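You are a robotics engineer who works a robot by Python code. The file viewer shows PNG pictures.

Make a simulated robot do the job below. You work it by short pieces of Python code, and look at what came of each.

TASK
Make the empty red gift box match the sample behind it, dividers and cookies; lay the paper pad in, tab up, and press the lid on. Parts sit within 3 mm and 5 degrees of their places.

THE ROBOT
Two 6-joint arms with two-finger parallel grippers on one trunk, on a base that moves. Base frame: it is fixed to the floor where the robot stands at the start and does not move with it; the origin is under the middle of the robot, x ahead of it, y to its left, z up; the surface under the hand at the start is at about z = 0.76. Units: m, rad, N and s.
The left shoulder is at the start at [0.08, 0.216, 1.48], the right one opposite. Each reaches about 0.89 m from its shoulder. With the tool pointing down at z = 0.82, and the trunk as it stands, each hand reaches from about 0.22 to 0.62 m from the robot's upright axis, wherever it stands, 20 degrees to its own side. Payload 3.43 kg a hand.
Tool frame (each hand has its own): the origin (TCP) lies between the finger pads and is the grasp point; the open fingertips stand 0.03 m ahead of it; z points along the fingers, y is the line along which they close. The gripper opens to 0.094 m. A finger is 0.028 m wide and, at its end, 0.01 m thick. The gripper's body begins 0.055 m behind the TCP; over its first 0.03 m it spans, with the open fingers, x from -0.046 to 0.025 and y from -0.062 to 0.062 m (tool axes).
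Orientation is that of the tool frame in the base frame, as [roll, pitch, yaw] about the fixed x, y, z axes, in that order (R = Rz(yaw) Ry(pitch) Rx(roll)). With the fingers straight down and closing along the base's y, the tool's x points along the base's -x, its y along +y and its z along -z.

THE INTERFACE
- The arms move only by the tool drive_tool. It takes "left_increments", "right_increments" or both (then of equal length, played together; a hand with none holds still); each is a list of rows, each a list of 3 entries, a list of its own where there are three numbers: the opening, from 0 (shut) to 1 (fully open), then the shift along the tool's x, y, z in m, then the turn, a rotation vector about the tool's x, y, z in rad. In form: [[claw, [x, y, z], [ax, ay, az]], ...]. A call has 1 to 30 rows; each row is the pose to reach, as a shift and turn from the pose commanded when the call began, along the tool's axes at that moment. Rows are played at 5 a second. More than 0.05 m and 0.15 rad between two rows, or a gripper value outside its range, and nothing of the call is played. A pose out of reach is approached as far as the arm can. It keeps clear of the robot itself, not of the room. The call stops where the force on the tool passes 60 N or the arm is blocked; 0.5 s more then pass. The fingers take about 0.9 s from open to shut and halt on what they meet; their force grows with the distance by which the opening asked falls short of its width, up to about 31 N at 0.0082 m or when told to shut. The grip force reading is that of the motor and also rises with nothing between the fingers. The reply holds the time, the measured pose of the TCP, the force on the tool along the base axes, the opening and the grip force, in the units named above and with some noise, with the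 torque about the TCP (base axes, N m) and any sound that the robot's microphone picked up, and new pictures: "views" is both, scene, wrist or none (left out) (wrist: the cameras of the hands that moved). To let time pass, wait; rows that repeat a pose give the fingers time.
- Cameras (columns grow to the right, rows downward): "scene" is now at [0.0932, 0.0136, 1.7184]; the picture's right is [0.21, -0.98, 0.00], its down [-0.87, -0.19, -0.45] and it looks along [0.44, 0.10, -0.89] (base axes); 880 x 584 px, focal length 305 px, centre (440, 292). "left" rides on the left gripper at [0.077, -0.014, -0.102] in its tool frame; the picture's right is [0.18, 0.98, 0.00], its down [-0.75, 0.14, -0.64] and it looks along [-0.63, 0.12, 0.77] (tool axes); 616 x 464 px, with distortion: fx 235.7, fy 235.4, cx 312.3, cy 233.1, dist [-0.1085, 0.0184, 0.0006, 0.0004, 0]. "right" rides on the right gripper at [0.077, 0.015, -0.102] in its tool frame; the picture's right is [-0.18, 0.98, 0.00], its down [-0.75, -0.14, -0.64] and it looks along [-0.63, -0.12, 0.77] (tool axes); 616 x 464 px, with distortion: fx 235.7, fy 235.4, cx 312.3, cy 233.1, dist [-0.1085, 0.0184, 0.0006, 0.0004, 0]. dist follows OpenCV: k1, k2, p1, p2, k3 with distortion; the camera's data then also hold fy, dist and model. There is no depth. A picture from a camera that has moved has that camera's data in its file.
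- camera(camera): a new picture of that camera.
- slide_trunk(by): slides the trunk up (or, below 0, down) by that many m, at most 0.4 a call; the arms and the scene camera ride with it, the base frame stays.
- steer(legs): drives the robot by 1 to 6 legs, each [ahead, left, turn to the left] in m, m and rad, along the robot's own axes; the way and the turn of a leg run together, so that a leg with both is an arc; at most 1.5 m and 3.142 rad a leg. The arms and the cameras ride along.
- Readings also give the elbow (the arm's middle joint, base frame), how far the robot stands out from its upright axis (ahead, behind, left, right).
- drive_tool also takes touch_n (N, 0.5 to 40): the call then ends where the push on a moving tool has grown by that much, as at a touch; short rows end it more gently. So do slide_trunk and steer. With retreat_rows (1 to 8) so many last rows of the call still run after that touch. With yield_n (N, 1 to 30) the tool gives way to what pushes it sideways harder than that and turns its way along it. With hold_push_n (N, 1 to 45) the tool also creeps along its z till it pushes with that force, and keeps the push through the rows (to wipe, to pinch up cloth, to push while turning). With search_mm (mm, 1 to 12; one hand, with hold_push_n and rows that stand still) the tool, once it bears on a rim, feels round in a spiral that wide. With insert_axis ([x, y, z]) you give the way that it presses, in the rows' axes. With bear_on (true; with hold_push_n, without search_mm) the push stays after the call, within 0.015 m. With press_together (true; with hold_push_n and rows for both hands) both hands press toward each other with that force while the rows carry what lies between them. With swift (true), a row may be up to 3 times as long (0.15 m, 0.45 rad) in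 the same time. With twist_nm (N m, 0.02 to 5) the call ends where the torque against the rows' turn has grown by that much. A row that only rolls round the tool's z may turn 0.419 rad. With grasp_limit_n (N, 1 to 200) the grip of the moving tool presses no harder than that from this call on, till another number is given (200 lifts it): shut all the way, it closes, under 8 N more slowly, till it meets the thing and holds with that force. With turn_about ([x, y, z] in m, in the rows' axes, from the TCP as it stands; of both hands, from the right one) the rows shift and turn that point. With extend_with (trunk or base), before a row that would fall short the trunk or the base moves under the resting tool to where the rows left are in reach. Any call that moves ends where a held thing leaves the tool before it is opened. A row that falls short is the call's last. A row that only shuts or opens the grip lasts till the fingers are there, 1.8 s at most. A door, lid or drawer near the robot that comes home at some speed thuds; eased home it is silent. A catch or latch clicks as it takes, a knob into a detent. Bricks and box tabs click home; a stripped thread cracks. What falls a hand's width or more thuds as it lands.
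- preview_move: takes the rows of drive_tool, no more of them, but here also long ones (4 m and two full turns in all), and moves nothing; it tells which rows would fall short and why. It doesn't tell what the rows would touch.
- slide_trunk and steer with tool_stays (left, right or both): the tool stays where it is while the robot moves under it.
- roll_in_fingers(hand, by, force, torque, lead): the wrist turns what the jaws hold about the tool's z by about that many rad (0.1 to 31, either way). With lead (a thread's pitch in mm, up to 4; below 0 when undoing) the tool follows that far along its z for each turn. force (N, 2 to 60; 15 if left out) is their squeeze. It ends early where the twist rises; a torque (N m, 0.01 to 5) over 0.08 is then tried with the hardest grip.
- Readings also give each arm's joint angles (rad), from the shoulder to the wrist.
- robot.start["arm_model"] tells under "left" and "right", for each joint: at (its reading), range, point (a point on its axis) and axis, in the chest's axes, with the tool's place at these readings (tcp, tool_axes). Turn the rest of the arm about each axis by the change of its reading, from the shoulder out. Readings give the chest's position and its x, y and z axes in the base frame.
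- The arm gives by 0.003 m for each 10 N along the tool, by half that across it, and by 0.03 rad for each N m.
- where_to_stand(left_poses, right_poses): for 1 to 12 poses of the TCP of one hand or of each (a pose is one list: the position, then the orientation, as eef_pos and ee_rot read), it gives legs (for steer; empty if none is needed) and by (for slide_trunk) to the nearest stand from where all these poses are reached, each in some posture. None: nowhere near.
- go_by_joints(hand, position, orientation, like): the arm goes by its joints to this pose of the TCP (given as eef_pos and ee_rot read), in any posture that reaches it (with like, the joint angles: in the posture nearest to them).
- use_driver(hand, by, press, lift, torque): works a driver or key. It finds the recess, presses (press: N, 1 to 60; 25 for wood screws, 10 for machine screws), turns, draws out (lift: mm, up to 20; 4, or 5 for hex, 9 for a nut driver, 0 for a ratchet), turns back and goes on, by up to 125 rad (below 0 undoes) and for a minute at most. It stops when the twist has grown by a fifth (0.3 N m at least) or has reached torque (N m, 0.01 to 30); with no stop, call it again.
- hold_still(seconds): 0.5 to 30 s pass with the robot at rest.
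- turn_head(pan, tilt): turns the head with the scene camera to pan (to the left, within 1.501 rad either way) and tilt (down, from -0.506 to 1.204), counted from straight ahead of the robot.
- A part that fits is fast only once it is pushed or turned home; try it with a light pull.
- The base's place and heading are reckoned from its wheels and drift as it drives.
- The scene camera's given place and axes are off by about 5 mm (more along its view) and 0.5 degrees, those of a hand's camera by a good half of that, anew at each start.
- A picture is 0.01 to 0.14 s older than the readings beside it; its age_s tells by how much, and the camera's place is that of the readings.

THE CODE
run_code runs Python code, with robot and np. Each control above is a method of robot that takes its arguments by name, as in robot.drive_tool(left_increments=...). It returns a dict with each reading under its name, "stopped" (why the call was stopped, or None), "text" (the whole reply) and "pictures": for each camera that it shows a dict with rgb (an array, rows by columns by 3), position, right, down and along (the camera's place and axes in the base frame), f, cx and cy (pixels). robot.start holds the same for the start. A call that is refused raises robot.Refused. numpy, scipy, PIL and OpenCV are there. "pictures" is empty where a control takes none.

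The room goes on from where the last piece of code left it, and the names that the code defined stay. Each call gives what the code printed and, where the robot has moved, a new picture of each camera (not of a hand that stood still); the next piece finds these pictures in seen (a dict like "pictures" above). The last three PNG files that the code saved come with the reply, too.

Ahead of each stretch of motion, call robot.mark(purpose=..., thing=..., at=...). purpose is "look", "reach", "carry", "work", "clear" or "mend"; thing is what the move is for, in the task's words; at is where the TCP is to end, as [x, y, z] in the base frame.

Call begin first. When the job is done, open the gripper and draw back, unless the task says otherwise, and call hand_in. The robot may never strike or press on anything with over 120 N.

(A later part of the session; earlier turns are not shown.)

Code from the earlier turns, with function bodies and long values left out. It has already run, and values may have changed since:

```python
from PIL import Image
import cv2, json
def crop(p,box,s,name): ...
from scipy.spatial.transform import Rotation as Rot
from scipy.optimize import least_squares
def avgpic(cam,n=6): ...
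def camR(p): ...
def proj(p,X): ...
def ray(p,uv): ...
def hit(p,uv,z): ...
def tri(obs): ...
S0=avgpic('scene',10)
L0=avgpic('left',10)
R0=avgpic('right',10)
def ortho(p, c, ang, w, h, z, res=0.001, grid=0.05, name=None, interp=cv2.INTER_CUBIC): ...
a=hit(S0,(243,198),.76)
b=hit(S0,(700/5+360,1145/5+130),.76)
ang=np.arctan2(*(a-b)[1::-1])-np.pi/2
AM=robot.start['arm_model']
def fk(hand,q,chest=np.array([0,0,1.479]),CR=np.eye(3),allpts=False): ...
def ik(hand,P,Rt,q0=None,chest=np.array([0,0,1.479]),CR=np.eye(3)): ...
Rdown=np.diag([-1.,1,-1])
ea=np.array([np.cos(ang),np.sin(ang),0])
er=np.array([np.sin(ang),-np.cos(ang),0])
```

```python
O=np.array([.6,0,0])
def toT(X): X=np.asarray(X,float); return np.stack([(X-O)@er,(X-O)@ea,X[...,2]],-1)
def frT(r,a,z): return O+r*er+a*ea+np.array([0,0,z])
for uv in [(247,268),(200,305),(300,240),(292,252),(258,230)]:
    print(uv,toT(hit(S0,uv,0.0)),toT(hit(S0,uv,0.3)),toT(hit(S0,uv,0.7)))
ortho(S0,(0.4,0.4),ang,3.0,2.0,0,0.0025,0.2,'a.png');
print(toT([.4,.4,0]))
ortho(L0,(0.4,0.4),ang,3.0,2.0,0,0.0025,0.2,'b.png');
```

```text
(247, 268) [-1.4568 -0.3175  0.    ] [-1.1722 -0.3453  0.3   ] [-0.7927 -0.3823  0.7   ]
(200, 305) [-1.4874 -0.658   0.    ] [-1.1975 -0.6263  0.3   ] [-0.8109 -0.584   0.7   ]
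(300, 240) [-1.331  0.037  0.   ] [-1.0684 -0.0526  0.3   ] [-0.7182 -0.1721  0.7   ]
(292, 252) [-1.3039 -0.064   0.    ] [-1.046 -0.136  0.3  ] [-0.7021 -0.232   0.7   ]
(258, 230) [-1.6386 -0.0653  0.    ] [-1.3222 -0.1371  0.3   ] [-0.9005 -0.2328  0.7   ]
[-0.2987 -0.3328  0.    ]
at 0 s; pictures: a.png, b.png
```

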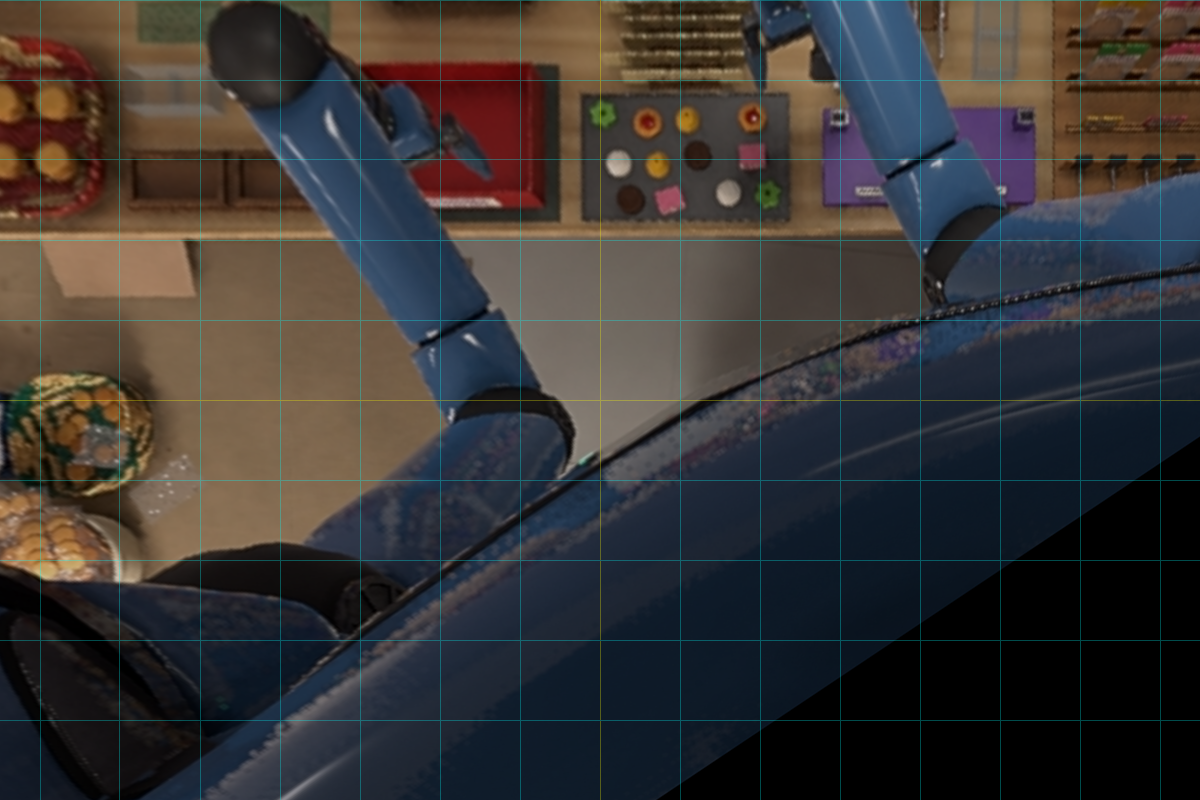

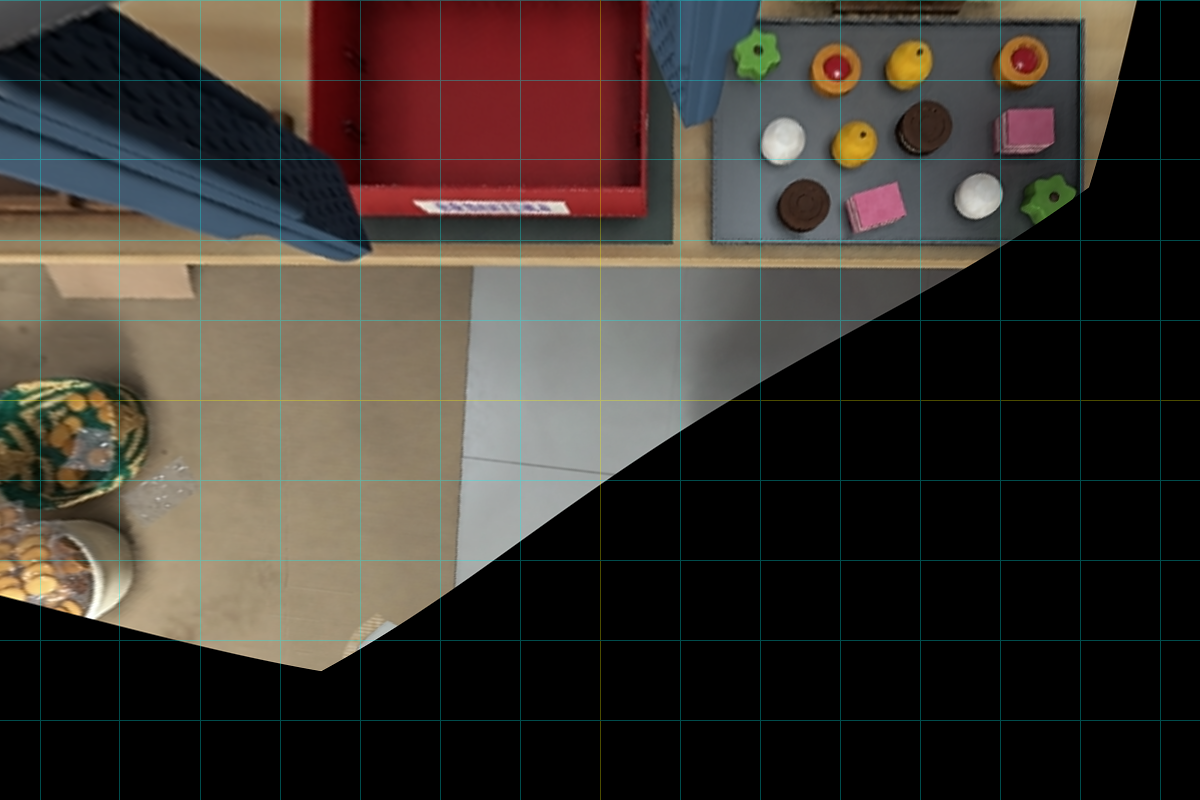

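```python
tgt=frT(-0.255,-0.44,0)
d=(tgt-np.array([.0028,.001,0]))[:2]; th=ang
V=np.array([[np.sin(th),-(1-np.cos(th))],[1-np.cos(th),np.sin(th)]])/th
leg=np.linalg.solve(V,d); print(tgt,leg)
robot.mark(purpose='reach',thing='long divider',at=[float(x) for x in frT(-0.09,0.05,0.986)])
last=robot.steer(legs=[[float(leg[0]),float(leg[1]),float(th)]])
print(last['text'])
```

```text
[0.2843 0.3987 0.    ] [0.2034 0.4459]
time: 3.1
left_eef_pos: [0.8361, 0.4432, 1.0188]
left_ee_rot: [3.141, 0.0, 2.767]
left_wrist_force: [-0.2, -1.1, 0.3]
left_ft_torque: [0.03, -0.02, -0.02]
left_opening: 0.0937
left_gripper_force: 0.1
left_joint angles: [0.077, 0.206, 0.0, 1.77, 0.0, -1.976, -0.077]
left_elbow: [0.5432, 0.5318, 1.1309]
right_eef_pos: [0.678, 0.0587, 0.9844]
right_ee_rot: [3.139, 0.001, 2.768]
right_wrist_force: [-0.4, -0.4, 0.0]
right_ft_torque: [0.03, -0.02, 0.03]
right_opening: 0.0941
right_gripper_force: 0.1
right_joint angles: [-0.119, 0.171, 0.0, 1.707, 0.0, -1.878, 0.119]
right_elbow: [0.373, 0.1376, 1.1294]
trunk travel left (down, up): [-0.811, 0.029]
robot x, y, heading: [0.285, 0.395, -0.371]
stands out: [0.541, 0.38, 0.365, 0.383]
chest position: [0.283, 0.3934, 1.4801]
chest axes: [[0.9303, -0.3669, 0.0007], [0.3669, 0.9303, 0.0017], [-0.0013, -0.0013, 1.0]]
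head pan, tilt: [0.213, 1.105]
at 3 s; pictures: scene, right, left
```

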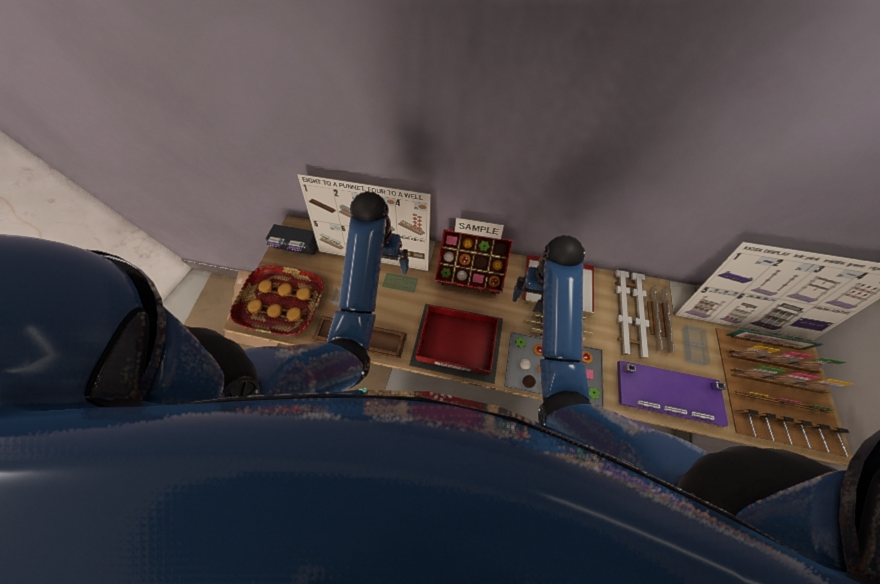

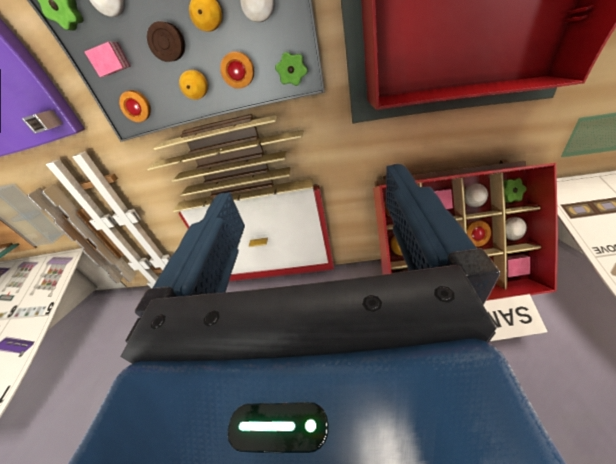

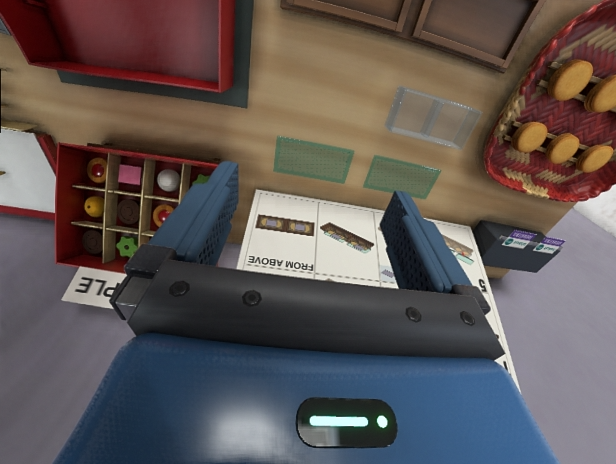

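```python
def state(n=1):
    rs=[robot.camera(camera='right') for _ in range(n)]
    return rs
r_=robot.camera(camera='right'); print(r_.keys()); print(r_['text'])
S1=avgpic('scene',10); L1=avgpic('left',10); R1=avgpic('right',10)
crop(R1,(130,90,350,300),6,'a.png')
crop(S1,(400,205,620,410),6,'b.png')
crop(L1,(0,0,260,320),4.2,'c.png')
```

```text
dict_keys(['stopped', 'text', 'taken', 'pictures'])
taken
at 3 s; pictures: a.png, b.png, c.png
```

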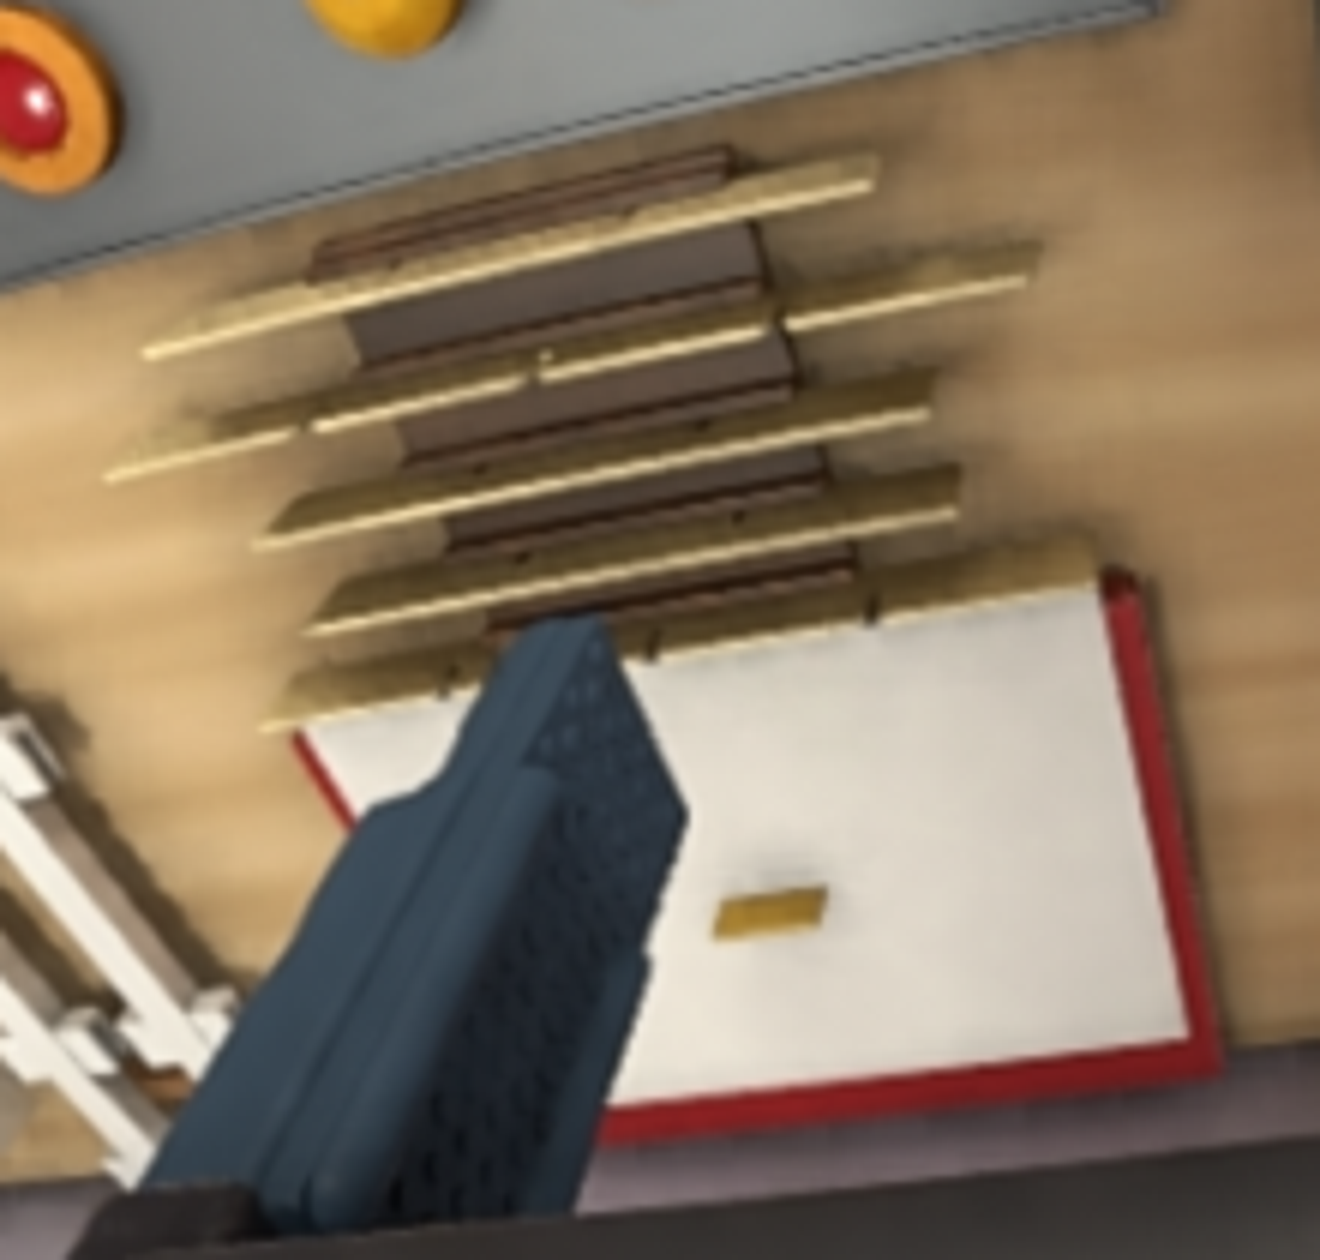

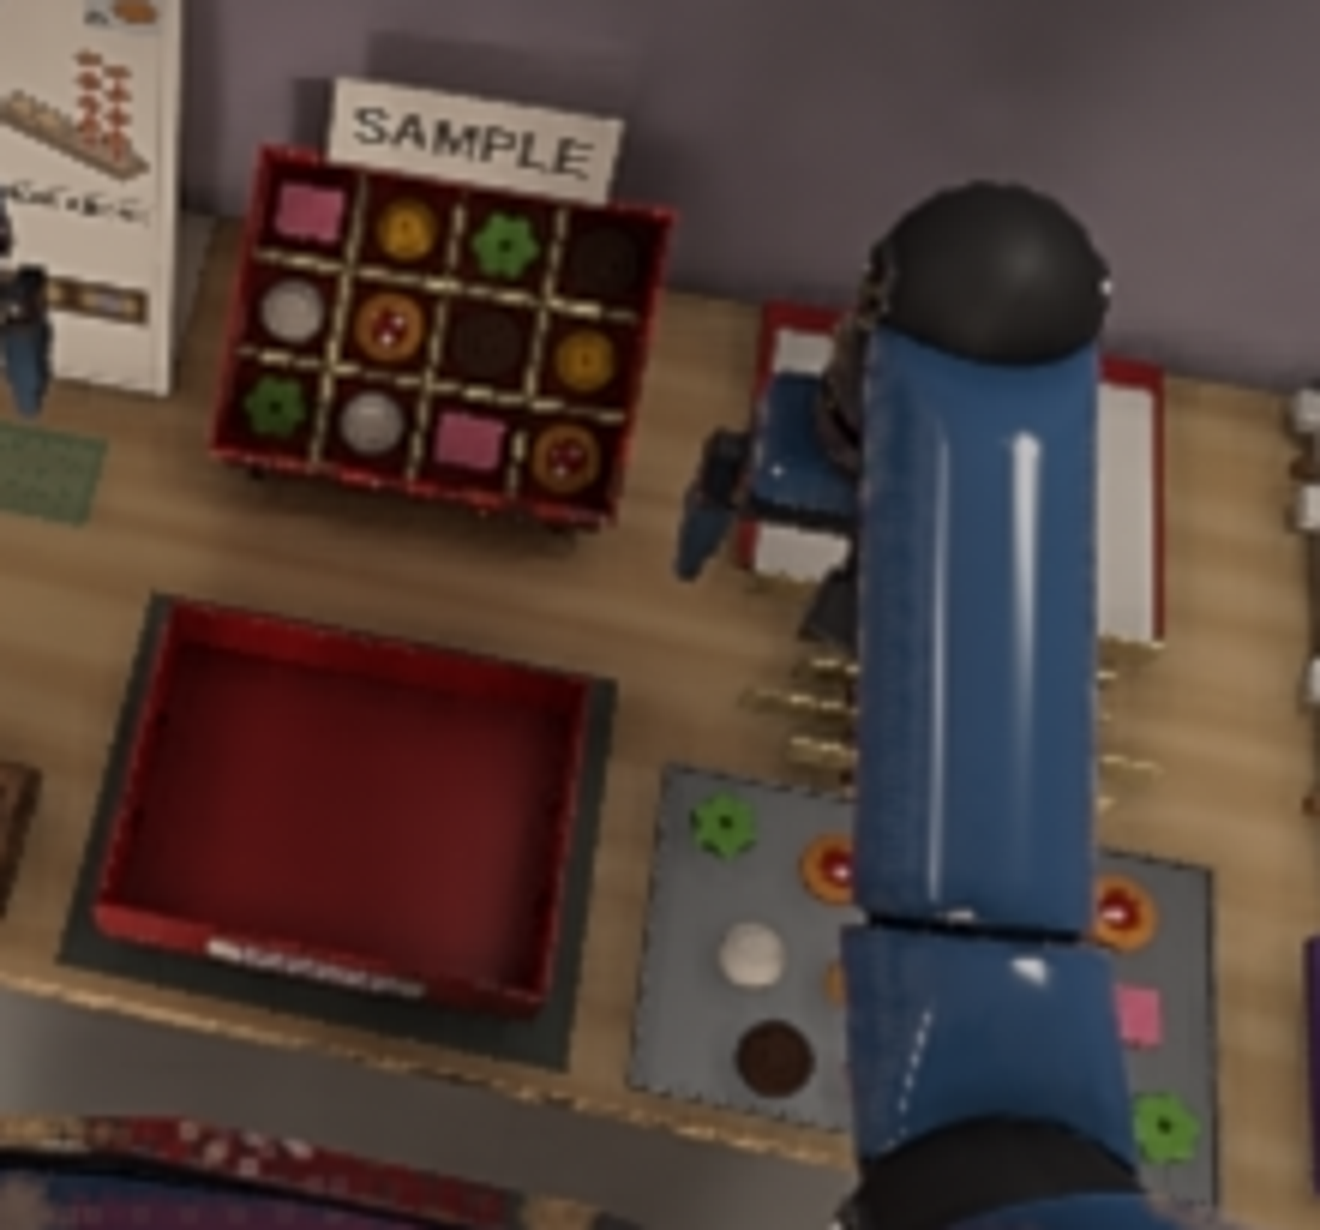

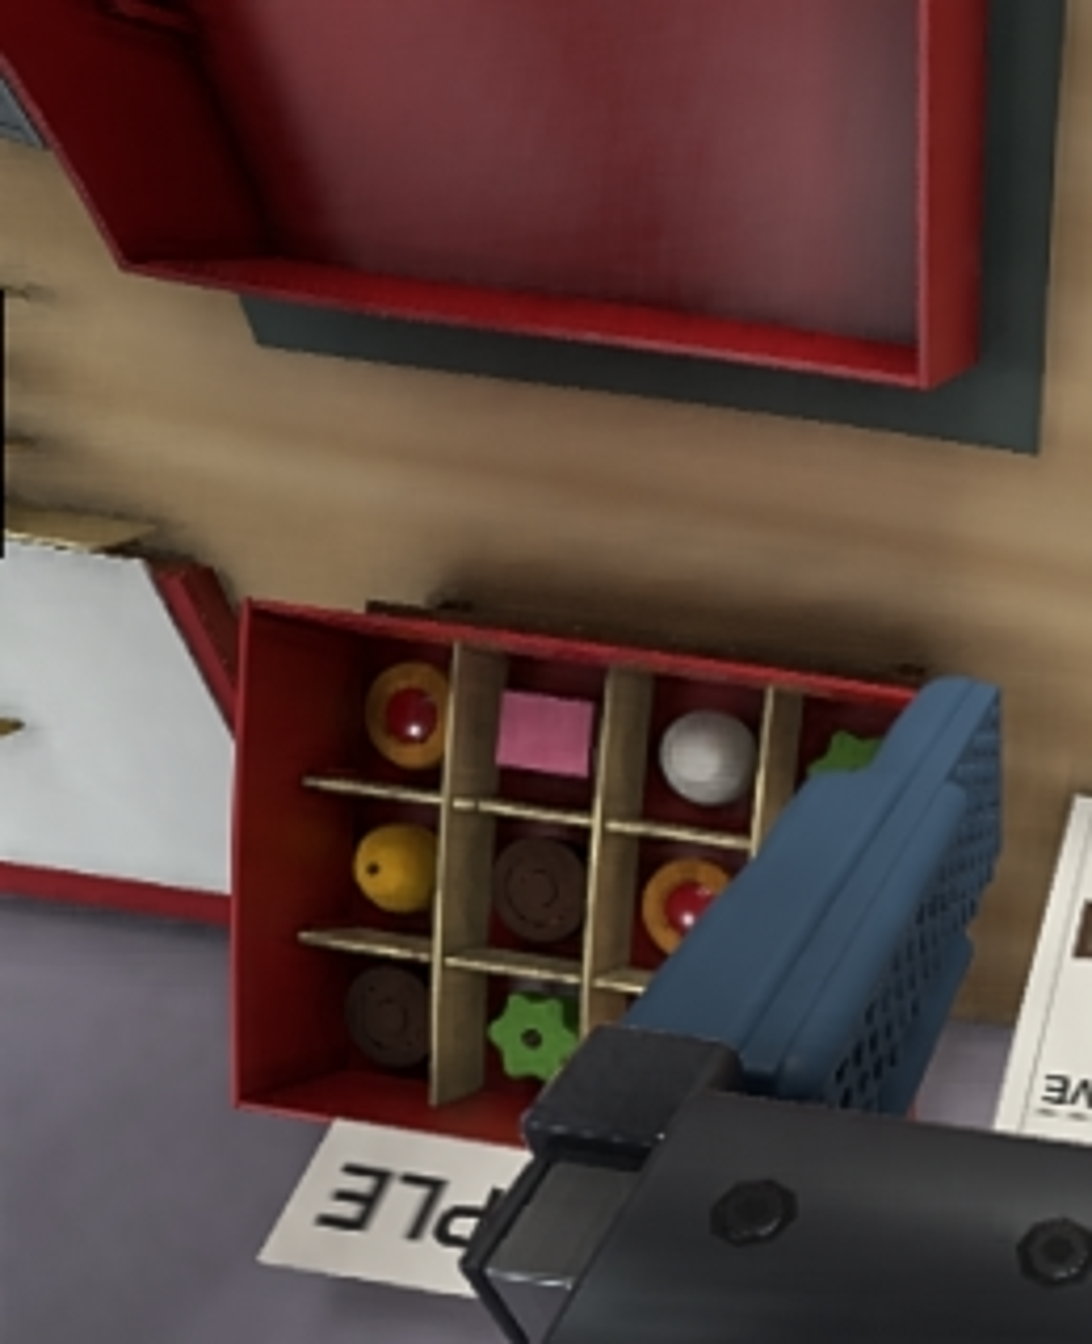

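```python
import time
t=time.time()
ps=[robot.camera(camera='right')['pictures']['right'] for _ in range(12)]
print(time.time()-t)
print(np.array([np.r_[p['position'],p['along'],p['right']] for p in ps]))
print([float(np.abs(ps[i]['rgb'].astype(float)-ps[0]['rgb']).mean()) for i in range(1,4)])
def poseR(r,h): return np.array(r[h+'_eef_pos'],float),Rot.from_euler('xyz',r[h+'_ee_rot']).as_matrix()
for r,pp in [(robot.start,(L0,R0)),(last,(L1,R1))]:
  for h,p in zip(('left','right'),pp):
    P,R=poseR(r,h); print(h,R.T@(p['position']-P),(camR(p)@R).ravel())
print(last['right_eef_pos'],last['right_ee_rot'],last['right_joint angles'])
crop(R1,(130,150,510,330),3.6,'a.png')
```

```text
8.993297576904297
[[ 0.611   0.0996  1.0859  0.545  -0.3403 -0.7662  0.5303  0.8478  0.0005]
 [ 0.611   0.0996  1.0859  0.545  -0.3403 -0.7662  0.5303  0.8478  0.0005]
 [ 0.611   0.0996  1.0859  0.545  -0.3403 -0.7662  0.5303  0.8478  0.0005]
 [ 0.611   0.0996  1.0859  0.545  -0.3403 -0.7662  0.5303  0.8478  0.0005]
 [ 0.611   0.0996  1.0859  0.545  -0.3403 -0.7662  0.5303  0.8478  0.0005]
 [ 0.611   0.0996  1.0859  0.545  -0.3403 -0.7662  0.5303  0.8478  0.0005]
 [ 0.611   0.0996  1.0859  0.545  -0.3403 -0.7662  0.5303  0.8478  0.0005]
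 [ 0.611   0.0996  1.0859  0.545  -0.3403 -0.7662  0.5303  0.8478  0.0005]
 [ 0.611   0.0996  1.0859  0.545  -0.3403 -0.7662  0.5303  0.8478  0.0005]
 [ 0.611   0.0996  1.0859  0.545  -0.3403 -0.7662  0.5303  0.8478  0.0005]
 [ 0.611   0.0996  1.0859  0.545  -0.3403 -0.7662  0.5303  0.8478  0.0005]
 [ 0.611   0.0996  1.0859  0.545  -0.3403 -0.7662  0.5303  0.8478  0.0005]]
[3.2197296238244513, 1.229162001791312, 8.658422665696373]
left [ 0.0782 -0.0125 -0.1014] [ 0.1845  0.9828  0.001  -0.7536  0.1421 -0.6418 -0.631   0.1177  0.7668]
right [ 0.0777  0.0147 -0.1005] [-0.184   0.9829 -0.0002 -0.7544 -0.1414 -0.641  -0.63   -0.1178  0.7676]
left [ 0.0775 -0.0148 -0.1027] [ 0.1831  0.9831 -0.0001 -0.754   0.1404 -0.6417 -0.6308  0.1176  0.7669]
right [ 0.0772  0.0139 -0.1015] [-0.1843  0.9829  0.0022 -0.7537 -0.1399 -0.6422 -0.6309 -0.12    0.7666]
[0.678, 0.0587, 0.9844] [3.139, 0.001, 2.768] [-0.119, 0.171, 0.0, 1.707, 0.0, -1.878, 0.119]
at 3 s; pictures: a.png
```

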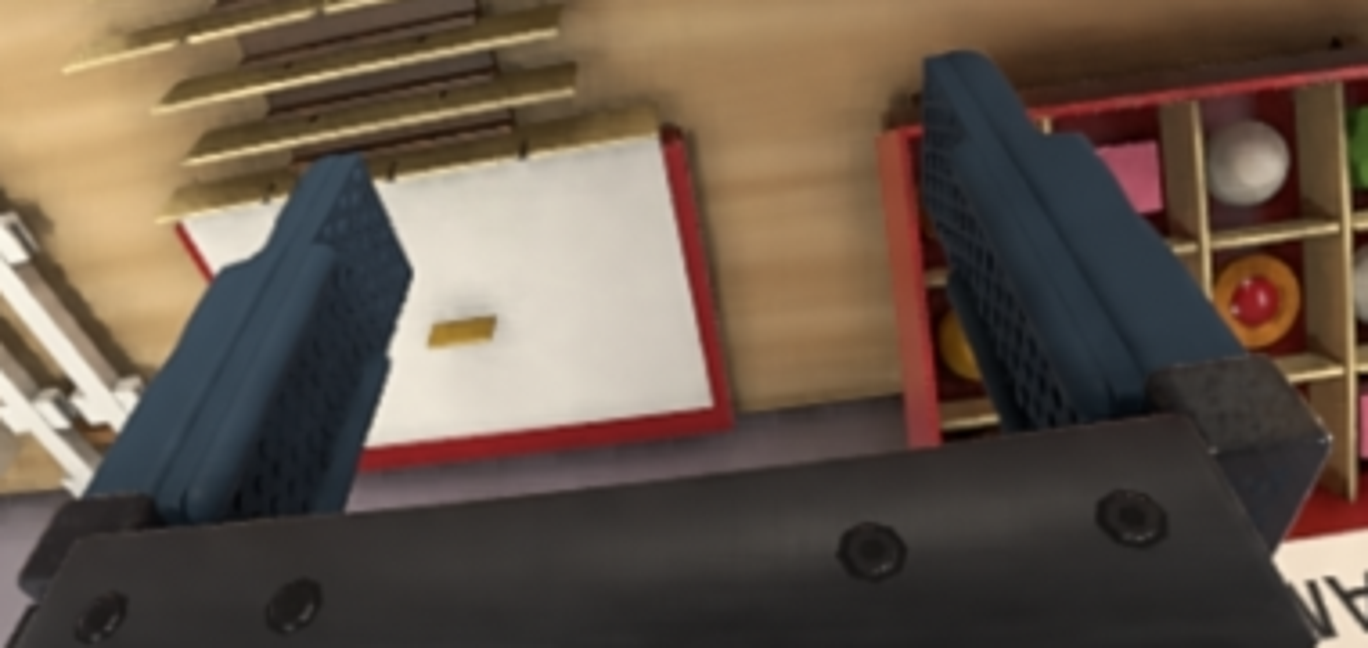

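```python
def orth(M): u,s,vt=np.linalg.svd(M); return u@vt
MC={'right':(np.array([.0774,.0144,-.1015]),orth(np.array([[-.1838,.983,0],[-.754,-.141,-.6416],[-.6306,-.1179,.767]]))),
    'left':(np.array([.0774,-.0144,-.1015]),orth(np.array([[.1838,.983,0],[-.754,.141,-.6416],[-.6306,.1179,.767]])))}
def toolcam(h,p):
    q=dict(p); q['position']=MC[h][0]; q['right'],q['down'],q['along']=MC[h][1]; return q
tc=toolcam('right',R1)
def hity(p,uv,y):
    d=ray(p,uv); return p['position']+d*(y-p['position'][1])/d[1]
def hitx(p,uv,x):
    d=ray(p,uv); return p['position']+d*(x-p['position'][0])/d[0]
c=lambda u,v:np.array([u/3.6+130-.5,v/3.6+150-.5])
for n,uv,y in [('near',c(357,155),-.047),('far',c(412,274),-.047),('step',c(386,360),-.047),('stepn',c(332,248),-.047),('Rnear',c(924,58),.047),('Rfar',c(921,178),.047)]:
    print(n,hity(tc,uv,y),hit(tc,uv,.03))
for uv in [c(316,160),c(262,250),c(220,270),c(85,497),c(985,53),c(1038,132),c(1090,135),c(1243,355)]: print(hitx(tc,uv,.014),hitx(tc,uv,.010))
# dividers
a6=lambda u,v:np.array([u/6+130-.5,v/6+90-.5]); l7=lambda u,v:np.array([u/7+30-.5,v/7+130-.5])
D={'s1R':(a6(143,354),l7(236,131)),'s1L':(a6(874,182),l7(950,460)),'l1R':(a6(105,478),l7(120,162)),'s2R':(a6(252,546),l7(246,302)),'s2L':(a6(928,411),l7(918,600)),
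 's3R':(a6(303,633),l7(248,380)),'s3L':(a6(956,510),l7(898,661)),'l2R':(a6(261,727),l7(148,404)),'l1m':(a6(532,376),l7(595,382)),'l1a':(a6(303,429),l7(360,273)),'l1b':(a6(775,326),l7(824,487)),
 'tabR':(a6(713,939),l7(513,783)),'tabL':(a6(820,925),l7(621,831)),'lidBL':None,'tabRb':(a6(720,901),l7(547,748)),'tabLb':(a6(828,887),l7(648,793))}
for k,v in D.items():
    if v: X,e=tri([(R1,v[0]),(L0,v[1])]); print(k,toT(X),e)
```

```text
near [ 0.0182 -0.047   0.019 ] [ 0.0128 -0.0526  0.03  ]
far [-0.0072 -0.047   0.019 ] [-0.0148 -0.0526  0.03  ]
step [-0.0084 -0.047  -0.0023] [-0.0363 -0.067   0.03  ]
stepn [ 0.0138 -0.047  -0.0009] [-0.0057 -0.0659  0.03  ]
Rnear [0.0131 0.047  0.0295] [0.0128 0.0471 0.03  ]
Rfar [-0.0117  0.047   0.0314] [-0.0108  0.0467  0.03  ]
[ 0.014  -0.0597  0.0287] [ 0.01   -0.0644  0.0369]
[ 0.014  -0.0597  0.0016] [ 0.01   -0.0644  0.0081]
[ 0.014  -0.0655 -0.002 ] [ 0.01   -0.0706  0.0043]
[ 0.014  -0.065  -0.0449] [ 0.01   -0.07   -0.0414]
[0.014  0.056  0.0261] [0.01   0.0587 0.0342]
[0.014  0.0554 0.0001] [0.01   0.058  0.0065]
[ 0.014   0.0616 -0.0025] [0.01   0.0646 0.0037]
[ 0.014   0.0601 -0.0452] [ 0.01    0.063  -0.0416]
s1R [0.1197 0.0336 0.7966] [array([ 2.5, -0.8]), array([-2.8, -0.5])]
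s1L [-0.0441  0.0361  0.7927] [array([ 2.9, -0.1]), array([-2., -1.])]
l1R [0.1471 0.0577 0.7953] [array([ 2.2, -0.8]), array([-2.6, -0.3])]
s2R [0.1198 0.0808 0.7969] [array([ 2.2, -0.8]), array([-2.4, -0.3])]
s2L [-0.0433  0.0848  0.7918] [array([ 3.2, -0.2]), array([-2.3, -1.1])]
s3R [0.1202 0.1048 0.7971] [array([ 1.8, -0.7]), array([-2. , -0.2])]
s3L [-0.0428  0.1086  0.7921] [array([ 2.4, -0.1]), array([-1.7, -0.8])]
l2R [0.1461 0.1277 0.797 ] [array([ 1.7, -0.7]), array([-2.1, -0.1])]
l1m [0.0376 0.0581 0.7959] [array([ 2.5, -0.5]), array([-2.2, -0.6])]
l1a [0.0933 0.0577 0.7959] [array([ 2.4, -0.7]), array([-2.5, -0.4])]
l1b [-0.0172  0.0592  0.7949] [array([ 3.1, -0.3]), array([-2.4, -1. ])]
tabR [0.0563 0.2219 0.7942] [array([ 2.1, -0.6]), array([-2. , -0.4])]
tabL [0.0237 0.2213 0.7958] [array([ 2.3, -0.4]), array([-2. , -0.5])]
tabRb [0.056  0.2201 0.7798] [array([ 2.4, -0.6]), array([-2.3, -0.4])]
tabLb [0.0245 0.2215 0.7794] [array([ 1.9, -0.3]), array([-1.7, -0.5])]
at 3 s; pictures: none, as the robot has not moved
```

```python
from scipy.spatial.transform import Slerp
ez=np.array([0,0,1.])
def Rz(t): return Rot.from_rotvec([0,0,t]).as_matrix()
def Rtool(yaw_deg):
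    # yaw 0: camera towards the robot (tool x=-ea), fingers close along table left-right; +90: camera on the right
    return Rz(ang+np.radians(yaw_deg))@Rdown
def tcp_from(h,p):
    R=camR(p).T@MC[h][1]; return p['position']-R@MC[h][0],R
def now(h='right'): return tcp_from(h,robot.camera(camera=h)['pictures'][h])
def yaw_of(R): return (np.degrees(np.arctan2(-R[1,0],-R[0,0])-ang)+180)%360-180
def show(P,R): return 'T=%s yaw=%.2f tilt(r,a)=%.2f,%.2f'%(toT(P),yaw_of(R),np.degrees(R[:,2]@er),np.degrees(R[:,2]@ea))
CMD={h:now(h) for h in ('left','right')}; CLAW={'left':1.,'right':1.}
for h in CMD: print(h,show(*CMD[h]))
def mkrows(start,poses):
    P0,R0=start
    return [[float(np.clip(c,0,1)),[float(x) for x in R0.T@(P-P0)],[float(x) for x in Rot.from_matrix(R0.T@R).as_rotvec()]] for P,R,c in poses]
def line(A,B,ca,cb,n=None,step=.04,rstep=.14,ease=True):
    (Pa,Ra),(Pb,Rb)=A,B; rv=Rot.from_matrix(Rb@Ra.T).as_rotvec()
    if n is None: n=max(1,int(np.ceil(max(np.linalg.norm(Pb-Pa)/step,np.linalg.norm(rv)/rstep))))
    return [(Pa+(Pb-Pa)*s,Rot.from_rotvec(rv*s).as_matrix()@Ra,ca+(cb-ca)*s) for s in np.arange(1,n+1)/n]
def fakepic(h,P,R,base):
    q=dict(base); q['position']=P+R@MC[h][0]; q['right'],q['down'],q['along']=MC[h][1]@R.T; return q
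ims=[]
for (r,a,yw) in [(-.56,-.09,0),(-.55,-.12,-15),(-.56,-.08,-25),(-.53,-.13,0)]:
    q=fakepic('left',frT(r,a,.88),Rtool(yw),L1); im=L1['rgb'].copy()
    for z in (.765,.815):
        pts=proj(q,np.array([frT(-.275+x,-.025+y,z) for x,y in [(-.111,-.084),(.111,-.084),(.111,.084),(-.111,.084)]]))
        cv2.polylines(im,[pts.astype(np.int32)],True,(255,255,0),1)
    ims.append(im)
Image.fromarray(np.vstack([np.hstack(ims[:2]),np.hstack(ims[2:])])).save('a.png')
```

```text
left T=[-0.4984  0.0569  1.02  ] yaw=0.03 tilt(r,a)=-0.04,0.01
right T=[-0.0824  0.0512  0.9845] yaw=0.10 tilt(r,a)=-0.02,0.08
at 3 s; pictures: a.png
```

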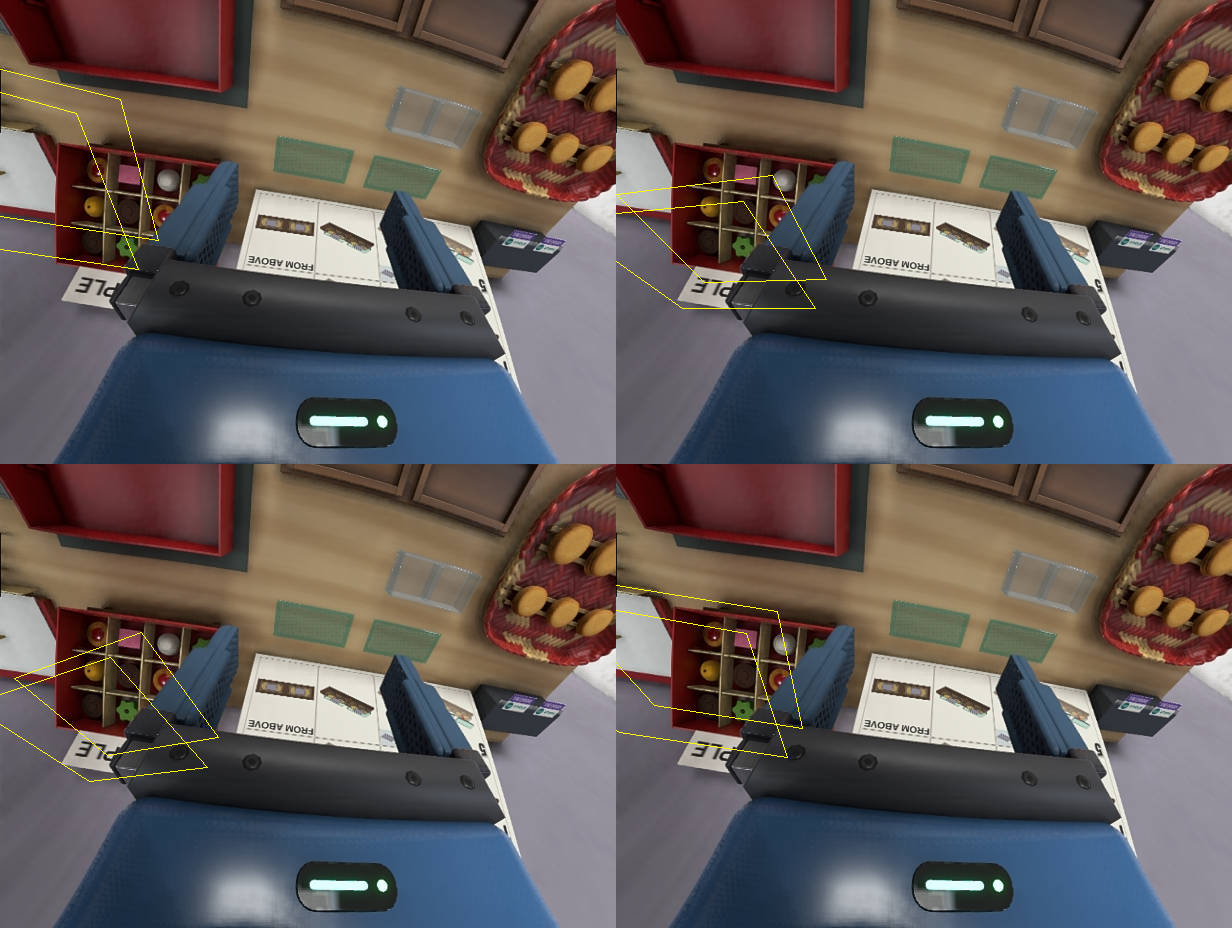

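```python
LOG=[]
def play(right=None,left=None,quiet=False,**kw):
    global last
    n=max(len(right or []),len(left or [])); args={}
    for h,ps in (('right',right),('left',left)):
        if ps:
            ps=list(ps)+[ps[-1]]*(n-len(ps)); args[h+'_increments']=mkrows(CMD[h],ps)
    last=robot.drive_tool(**args,**kw); LOG.append(last)
    for h,ps in (('right',right),('left',left)):
        if ps:
            M=now(h); CLAW[h]=ps[-1][2]
            CMD[h]=(ps[-1][0],ps[-1][1]) if last['stopped'] is None else M
            if not quiet: print(h,show(*M),'err(mm)',np.round((toT(M[0])-toT(ps[-1][0]))*1e3,1),'open',last[h+'_opening'],'grip',last[h+'_gripper_force'],'F',last[h+'_wrist_force'],'t',last['time'])
    if last['stopped']: print('STOPPED:',last['stopped'])
    ex={k:v for k,v in last.items() if k not in robot.start and k!='pictures'}
    if ex: print(ex)
    return last
def smooth(n): s=np.arange(1,n+1)/n; return 0.5*s+0.5*(3*s*s-2*s**3)
def lerp(A,B,ca,cb,ss):
    (Pa,Ra),(Pb,Rb)=A,B; rv=Rot.from_matrix(Rb@Ra.T).as_rotvec()
    return [(Pa+(Pb-Pa)*s,Rot.from_rotvec(rv*s).as_matrix()@Ra,ca+(cb-ca)*s) for s in ss]
def mark(purpose,thing,P): robot.mark(purpose=purpose,thing=thing,at=[float(x) for x in P])
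B=(frT(.0376,.058,.995),Rtool(90))
rr=lerp(CMD['right'],B,1,.16,smooth(14))
ll=lerp(CMD['left'],(frT(-.56,-.07,1.02),Rtool(-12)),1,1,smooth(14))
print(robot.preview_move(right_increments=mkrows(CMD['right'],rr),left_increments=mkrows(CMD['left'],ll))['text'])
```

```text
left hand would fall short: row 8, 9, 10, 11, 12, 13, 14 (row 8: joint 5 at its end (1 is at the shoulder); short by 0.007 m and 0.017 rad; no clear posture reaches the last pose from here; it does with the base 0.071 m ahead and 0.071 to the left; it does with the tool turned by [0.227, -0.14, 0.0] rad about the base axes; with extend_with the robot looks for a place from which the rows are in reach)
at 3 s; pictures: scene
```

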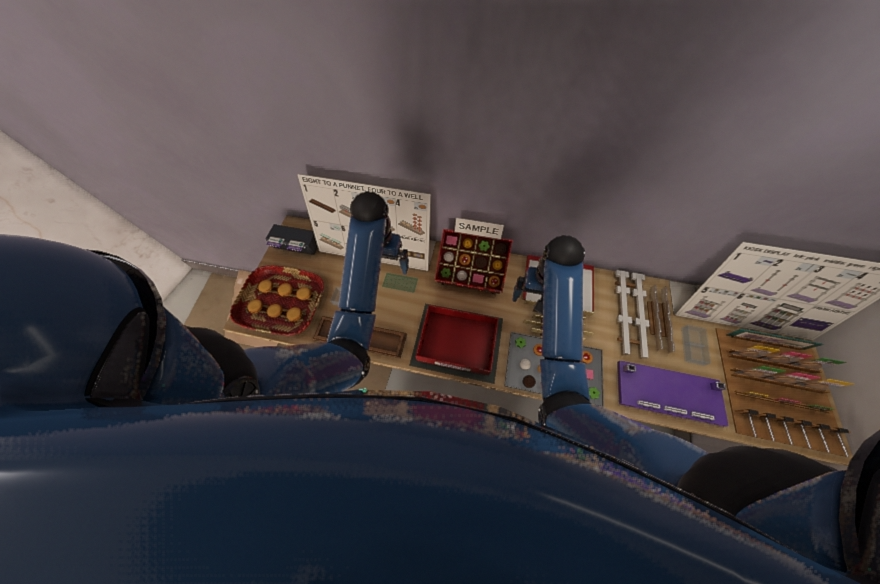

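```python
CH=np.array(last['chest position']); CR=orth(np.array(last['chest axes']).T)
print(ik('left',frT(-.56,-.07,1.02),Rtool(-12),chest=CH,CR=CR))
for dz in (-.10,-.12,-.14):
  for nm,(r,a) in dict(ck1=(-.05,-.12),ck2=(.14,-.11),box1=(-.19,-.08),box2=(-.36,.035),boxc=(-.275,-.025),d5=(.04,.128),tab=(.04,.222)).items():
    print(dz,nm,[ (z,*[round(float(v),3) for v in (lambda s:(s[0][3],s[0][5],s[1]))(ik('right',frT(r,a,z),Rtool(0),chest=CH+[0,0,dz],CR=CR))]) for z in (.795,.82,.86,.88)])
```

```text
(array([ 0.3152, -0.1035,  0.    ,  2.1221,  0.0016, -2.0071, -0.524 ]), np.float64(0.005543874550617381))
-0.1 ck1 [(0.795, 1.93, -1.611, 0.0), (0.82, 2.011, -1.689, 0.0), (0.86, 2.13, -1.816, 0.0), (0.88, 2.187, -1.881, 0.0)]
-0.1 ck2 [(0.795, 1.78, -1.637, 0.0), (0.82, 1.859, -1.715, 0.0), (0.86, 1.975, -1.841, 0.0), (0.88, 2.029, -1.905, 0.0)]
-0.1 box1 [(0.795, 1.737, -1.638, 0.0), (0.82, 1.816, -1.716, 0.0), (0.86, 1.932, -1.842, 0.0), (0.88, 1.985, -1.905, 0.0)]
-0.1 box2 [(0.795, 0.962, -1.446, 0.0), (0.82, 1.072, -1.537, 0.0), (0.86, 1.216, -1.67, 0.0), (0.88, 1.277, -1.732, 0.0)]
-0.1 boxc [(0.795, 1.441, -1.599, 0.0), (0.82, 1.523, -1.679, 0.0), (0.86, 1.641, -1.802, 0.0), (0.88, 1.694, -1.863, 0.0)]
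-0.1 d5 [(0.795, 1.074, -1.488, 0.0), (0.82, 1.174, -1.575, 0.0), (0.86, 1.309, -1.704, 0.0), (0.88, 1.367, -1.765, 0.0)]
-0.1 tab [(0.795, 0.218, -1.088, 0.013), (0.82, 0.218, -1.14, 0.001), (0.86, 0.686, -1.443, 0.0), (0.88, 0.791, -1.526, 0.0)]
-0.12 ck1 [(0.795, 1.995, -1.673, 0.0), (0.82, 2.072, -1.752, 0.0), (0.86, 2.187, -1.881, 0.0), (0.88, 2.24, -1.949, 0.0)]
-0.12 ck2 [(0.795, 1.844, -1.699, 0.0), (0.82, 1.918, -1.778, 0.0), (0.86, 2.029, -1.905, 0.0), (0.88, 2.079, -1.97, 0.0)]
-0.12 box1 [(0.795, 1.801, -1.7, 0.0), (0.82, 1.876, -1.779, 0.0), (0.86, 1.985, -1.905, 0.0), (0.88, 2.035, -1.969, 0.0)]
-0.12 box2 [(0.795, 1.051, -1.52, 0.0), (0.82, 1.148, -1.605, 0.0), (0.86, 1.277, -1.732, 0.0), (0.88, 1.332, -1.792, 0.0)]
-0.12 boxc [(0.795, 1.507, -1.663, 0.0), (0.82, 1.584, -1.741, 0.0), (0.86, 1.694, -1.863, 0.0), (0.88, 1.743, -1.923, 0.0)]
-0.12 d5 [(0.795, 1.156, -1.558, 0.0), (0.82, 1.245, -1.641, 0.0), (0.86, 1.367, -1.765, 0.0), (0.88, 1.42, -1.824, 0.0)]
-0.12 tab [(0.795, 0.218, -1.13, 0.003), (0.82, 0.541, -1.34, 0.0), (0.86, 0.791, -1.526, 0.0), (0.88, 0.876, -1.599, 0.0)]
-0.14 ck1 [(0.795, 2.057, -1.736, 0.0), (0.82, 2.13, -1.816, 0.0), (0.86, 2.24, -1.949, 0.0), (0.88, 2.291, -2.007, 0.002)]
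-0.14 ck2 [(0.795, 1.904, -1.762, 0.0), (0.82, 1.975, -1.841, 0.0), (0.86, 2.079, -1.97, 0.0), (0.88, 2.125, -2.007, 0.006)]
-0.14 box1 [(0.795, 1.861, -1.763, 0.0), (0.82, 1.932, -1.842, 0.0), (0.86, 2.035, -1.969, 0.0), (0.88, 2.08, -2.007, 0.006)]
-0.14 box2 [(0.795, 1.13, -1.589, 0.0), (0.82, 1.216, -1.67, 0.0), (0.86, 1.332, -1.792, 0.0), (0.88, 1.383, -1.85, 0.0)]
-0.14 boxc [(0.795, 1.569, -1.725, 0.0), (0.82, 1.641, -1.802, 0.0), (0.86, 1.743, -1.923, 0.0), (0.88, 1.788, -1.983, 0.0)]
-0.14 d5 [(0.795, 1.228, -1.625, 0.0), (0.82, 1.309, -1.704, 0.0), (0.86, 1.42, -1.824, 0.0), (0.88, 1.469, -1.882, 0.0)]
-0.14 tab [(0.795, 0.491, -1.307, 0.0), (0.82, 0.686, -1.443, 0.0), (0.86, 0.876, -1.599, 0.0), (0.88, 0.947, -1.666, 0.0)]
at 3 s; pictures: none, as the robot has not moved
```

```python
B=(frT(.0376,.058,.975),Rtool(90))
rr=lerp(CMD['right'],B,1,.16,smooth(14))
ll=lerp(CMD['left'],(frT(-.56,-.06,1.0),Rtool(-12)),1,1,smooth(14))
pv=robot.preview_move(right_increments=mkrows(CMD['right'],rr),left_increments=mkrows(CMD['left'],ll))['text']; print(pv)
if 'fall short' not in pv or 'no row' in pv:
    mark('reach','long divider',B[0])
    play(rr,ll)
    print(last['text'])
    S2=avgpic('scene',4); L2=avgpic('left',5); R2=avgpic('right',6)
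    crop(R2,(0,0,616,400),2.2,'a.png')
```

```text
every row is in reach
right T=[0.0352 0.0578 0.9756] yaw=90.06 tilt(r,a)=-0.04,-0.18 err(mm) [-2.4 -0.2  0.6] open 0.015 grip 0.1 F [0.2, -1.5, -0.4] t 6.3
left T=[-0.5633 -0.0594  0.9975] yaw=-11.77 tilt(r,a)=0.30,0.27 err(mm) [-3.3  0.6 -2.5] open 0.0937 grip 0.2 F [-1.1, -0.9, -1.0] t 6.3
{"left joints allow a turn about the tool's z of": [2.443, -3.491], "right joints allow a turn about the tool's z of": [4.712, -1.222]}
time: 6.3
left_eef_pos: [0.7509, 0.5434, 0.999]
left_ee_rot: [-3.139, 0.006, 2.561]
left_wrist_force: [-1.1, -0.9, -1.0]
left_ft_torque: [0.04, 0.0, -0.03]
left_opening: 0.0937
left_gripper_force: 0.2
left_joint angles: [0.311, -0.084, 0.0, 2.051, 0.007, -1.963, -0.513]
left_elbow: [0.443, 0.5673, 1.1158]
right_eef_pos: [0.6416, -0.0549, 0.9751]
right_ee_rot: [3.14, 0.002, -1.948]
right_wrist_force: [0.2, -1.5, -0.4]
right_ft_torque: [0.0, 0.01, 0.03]
right_opening: 0.015
right_gripper_force: 0.1
right_joint angles: [0.169, 0.197, 0.0, 1.644, 0.002, -1.843, -1.74]
right_elbow: [0.3722, 0.1106, 1.1308]
left joints allow a turn about the tool's z of: [2.443, -3.491]
right joints allow a turn about the tool's z of: [4.712, -1.222]
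trunk travel left (down, up): [-0.811, 0.029]
robot x, y, heading: [0.2852, 0.3952, -0.371]
stands out: [0.545, 0.38, 0.374, 0.391]
chest position: [0.2846, 0.3945, 1.4789]
chest axes: [[0.9304, -0.3666, 0.0], [0.3666, 0.9304, 0.0001], [0.0, -0.0001, 1.0]]
head pan, tilt: [0.213, 1.107]
at 6 s; pictures: scene, right, left, a.png
```

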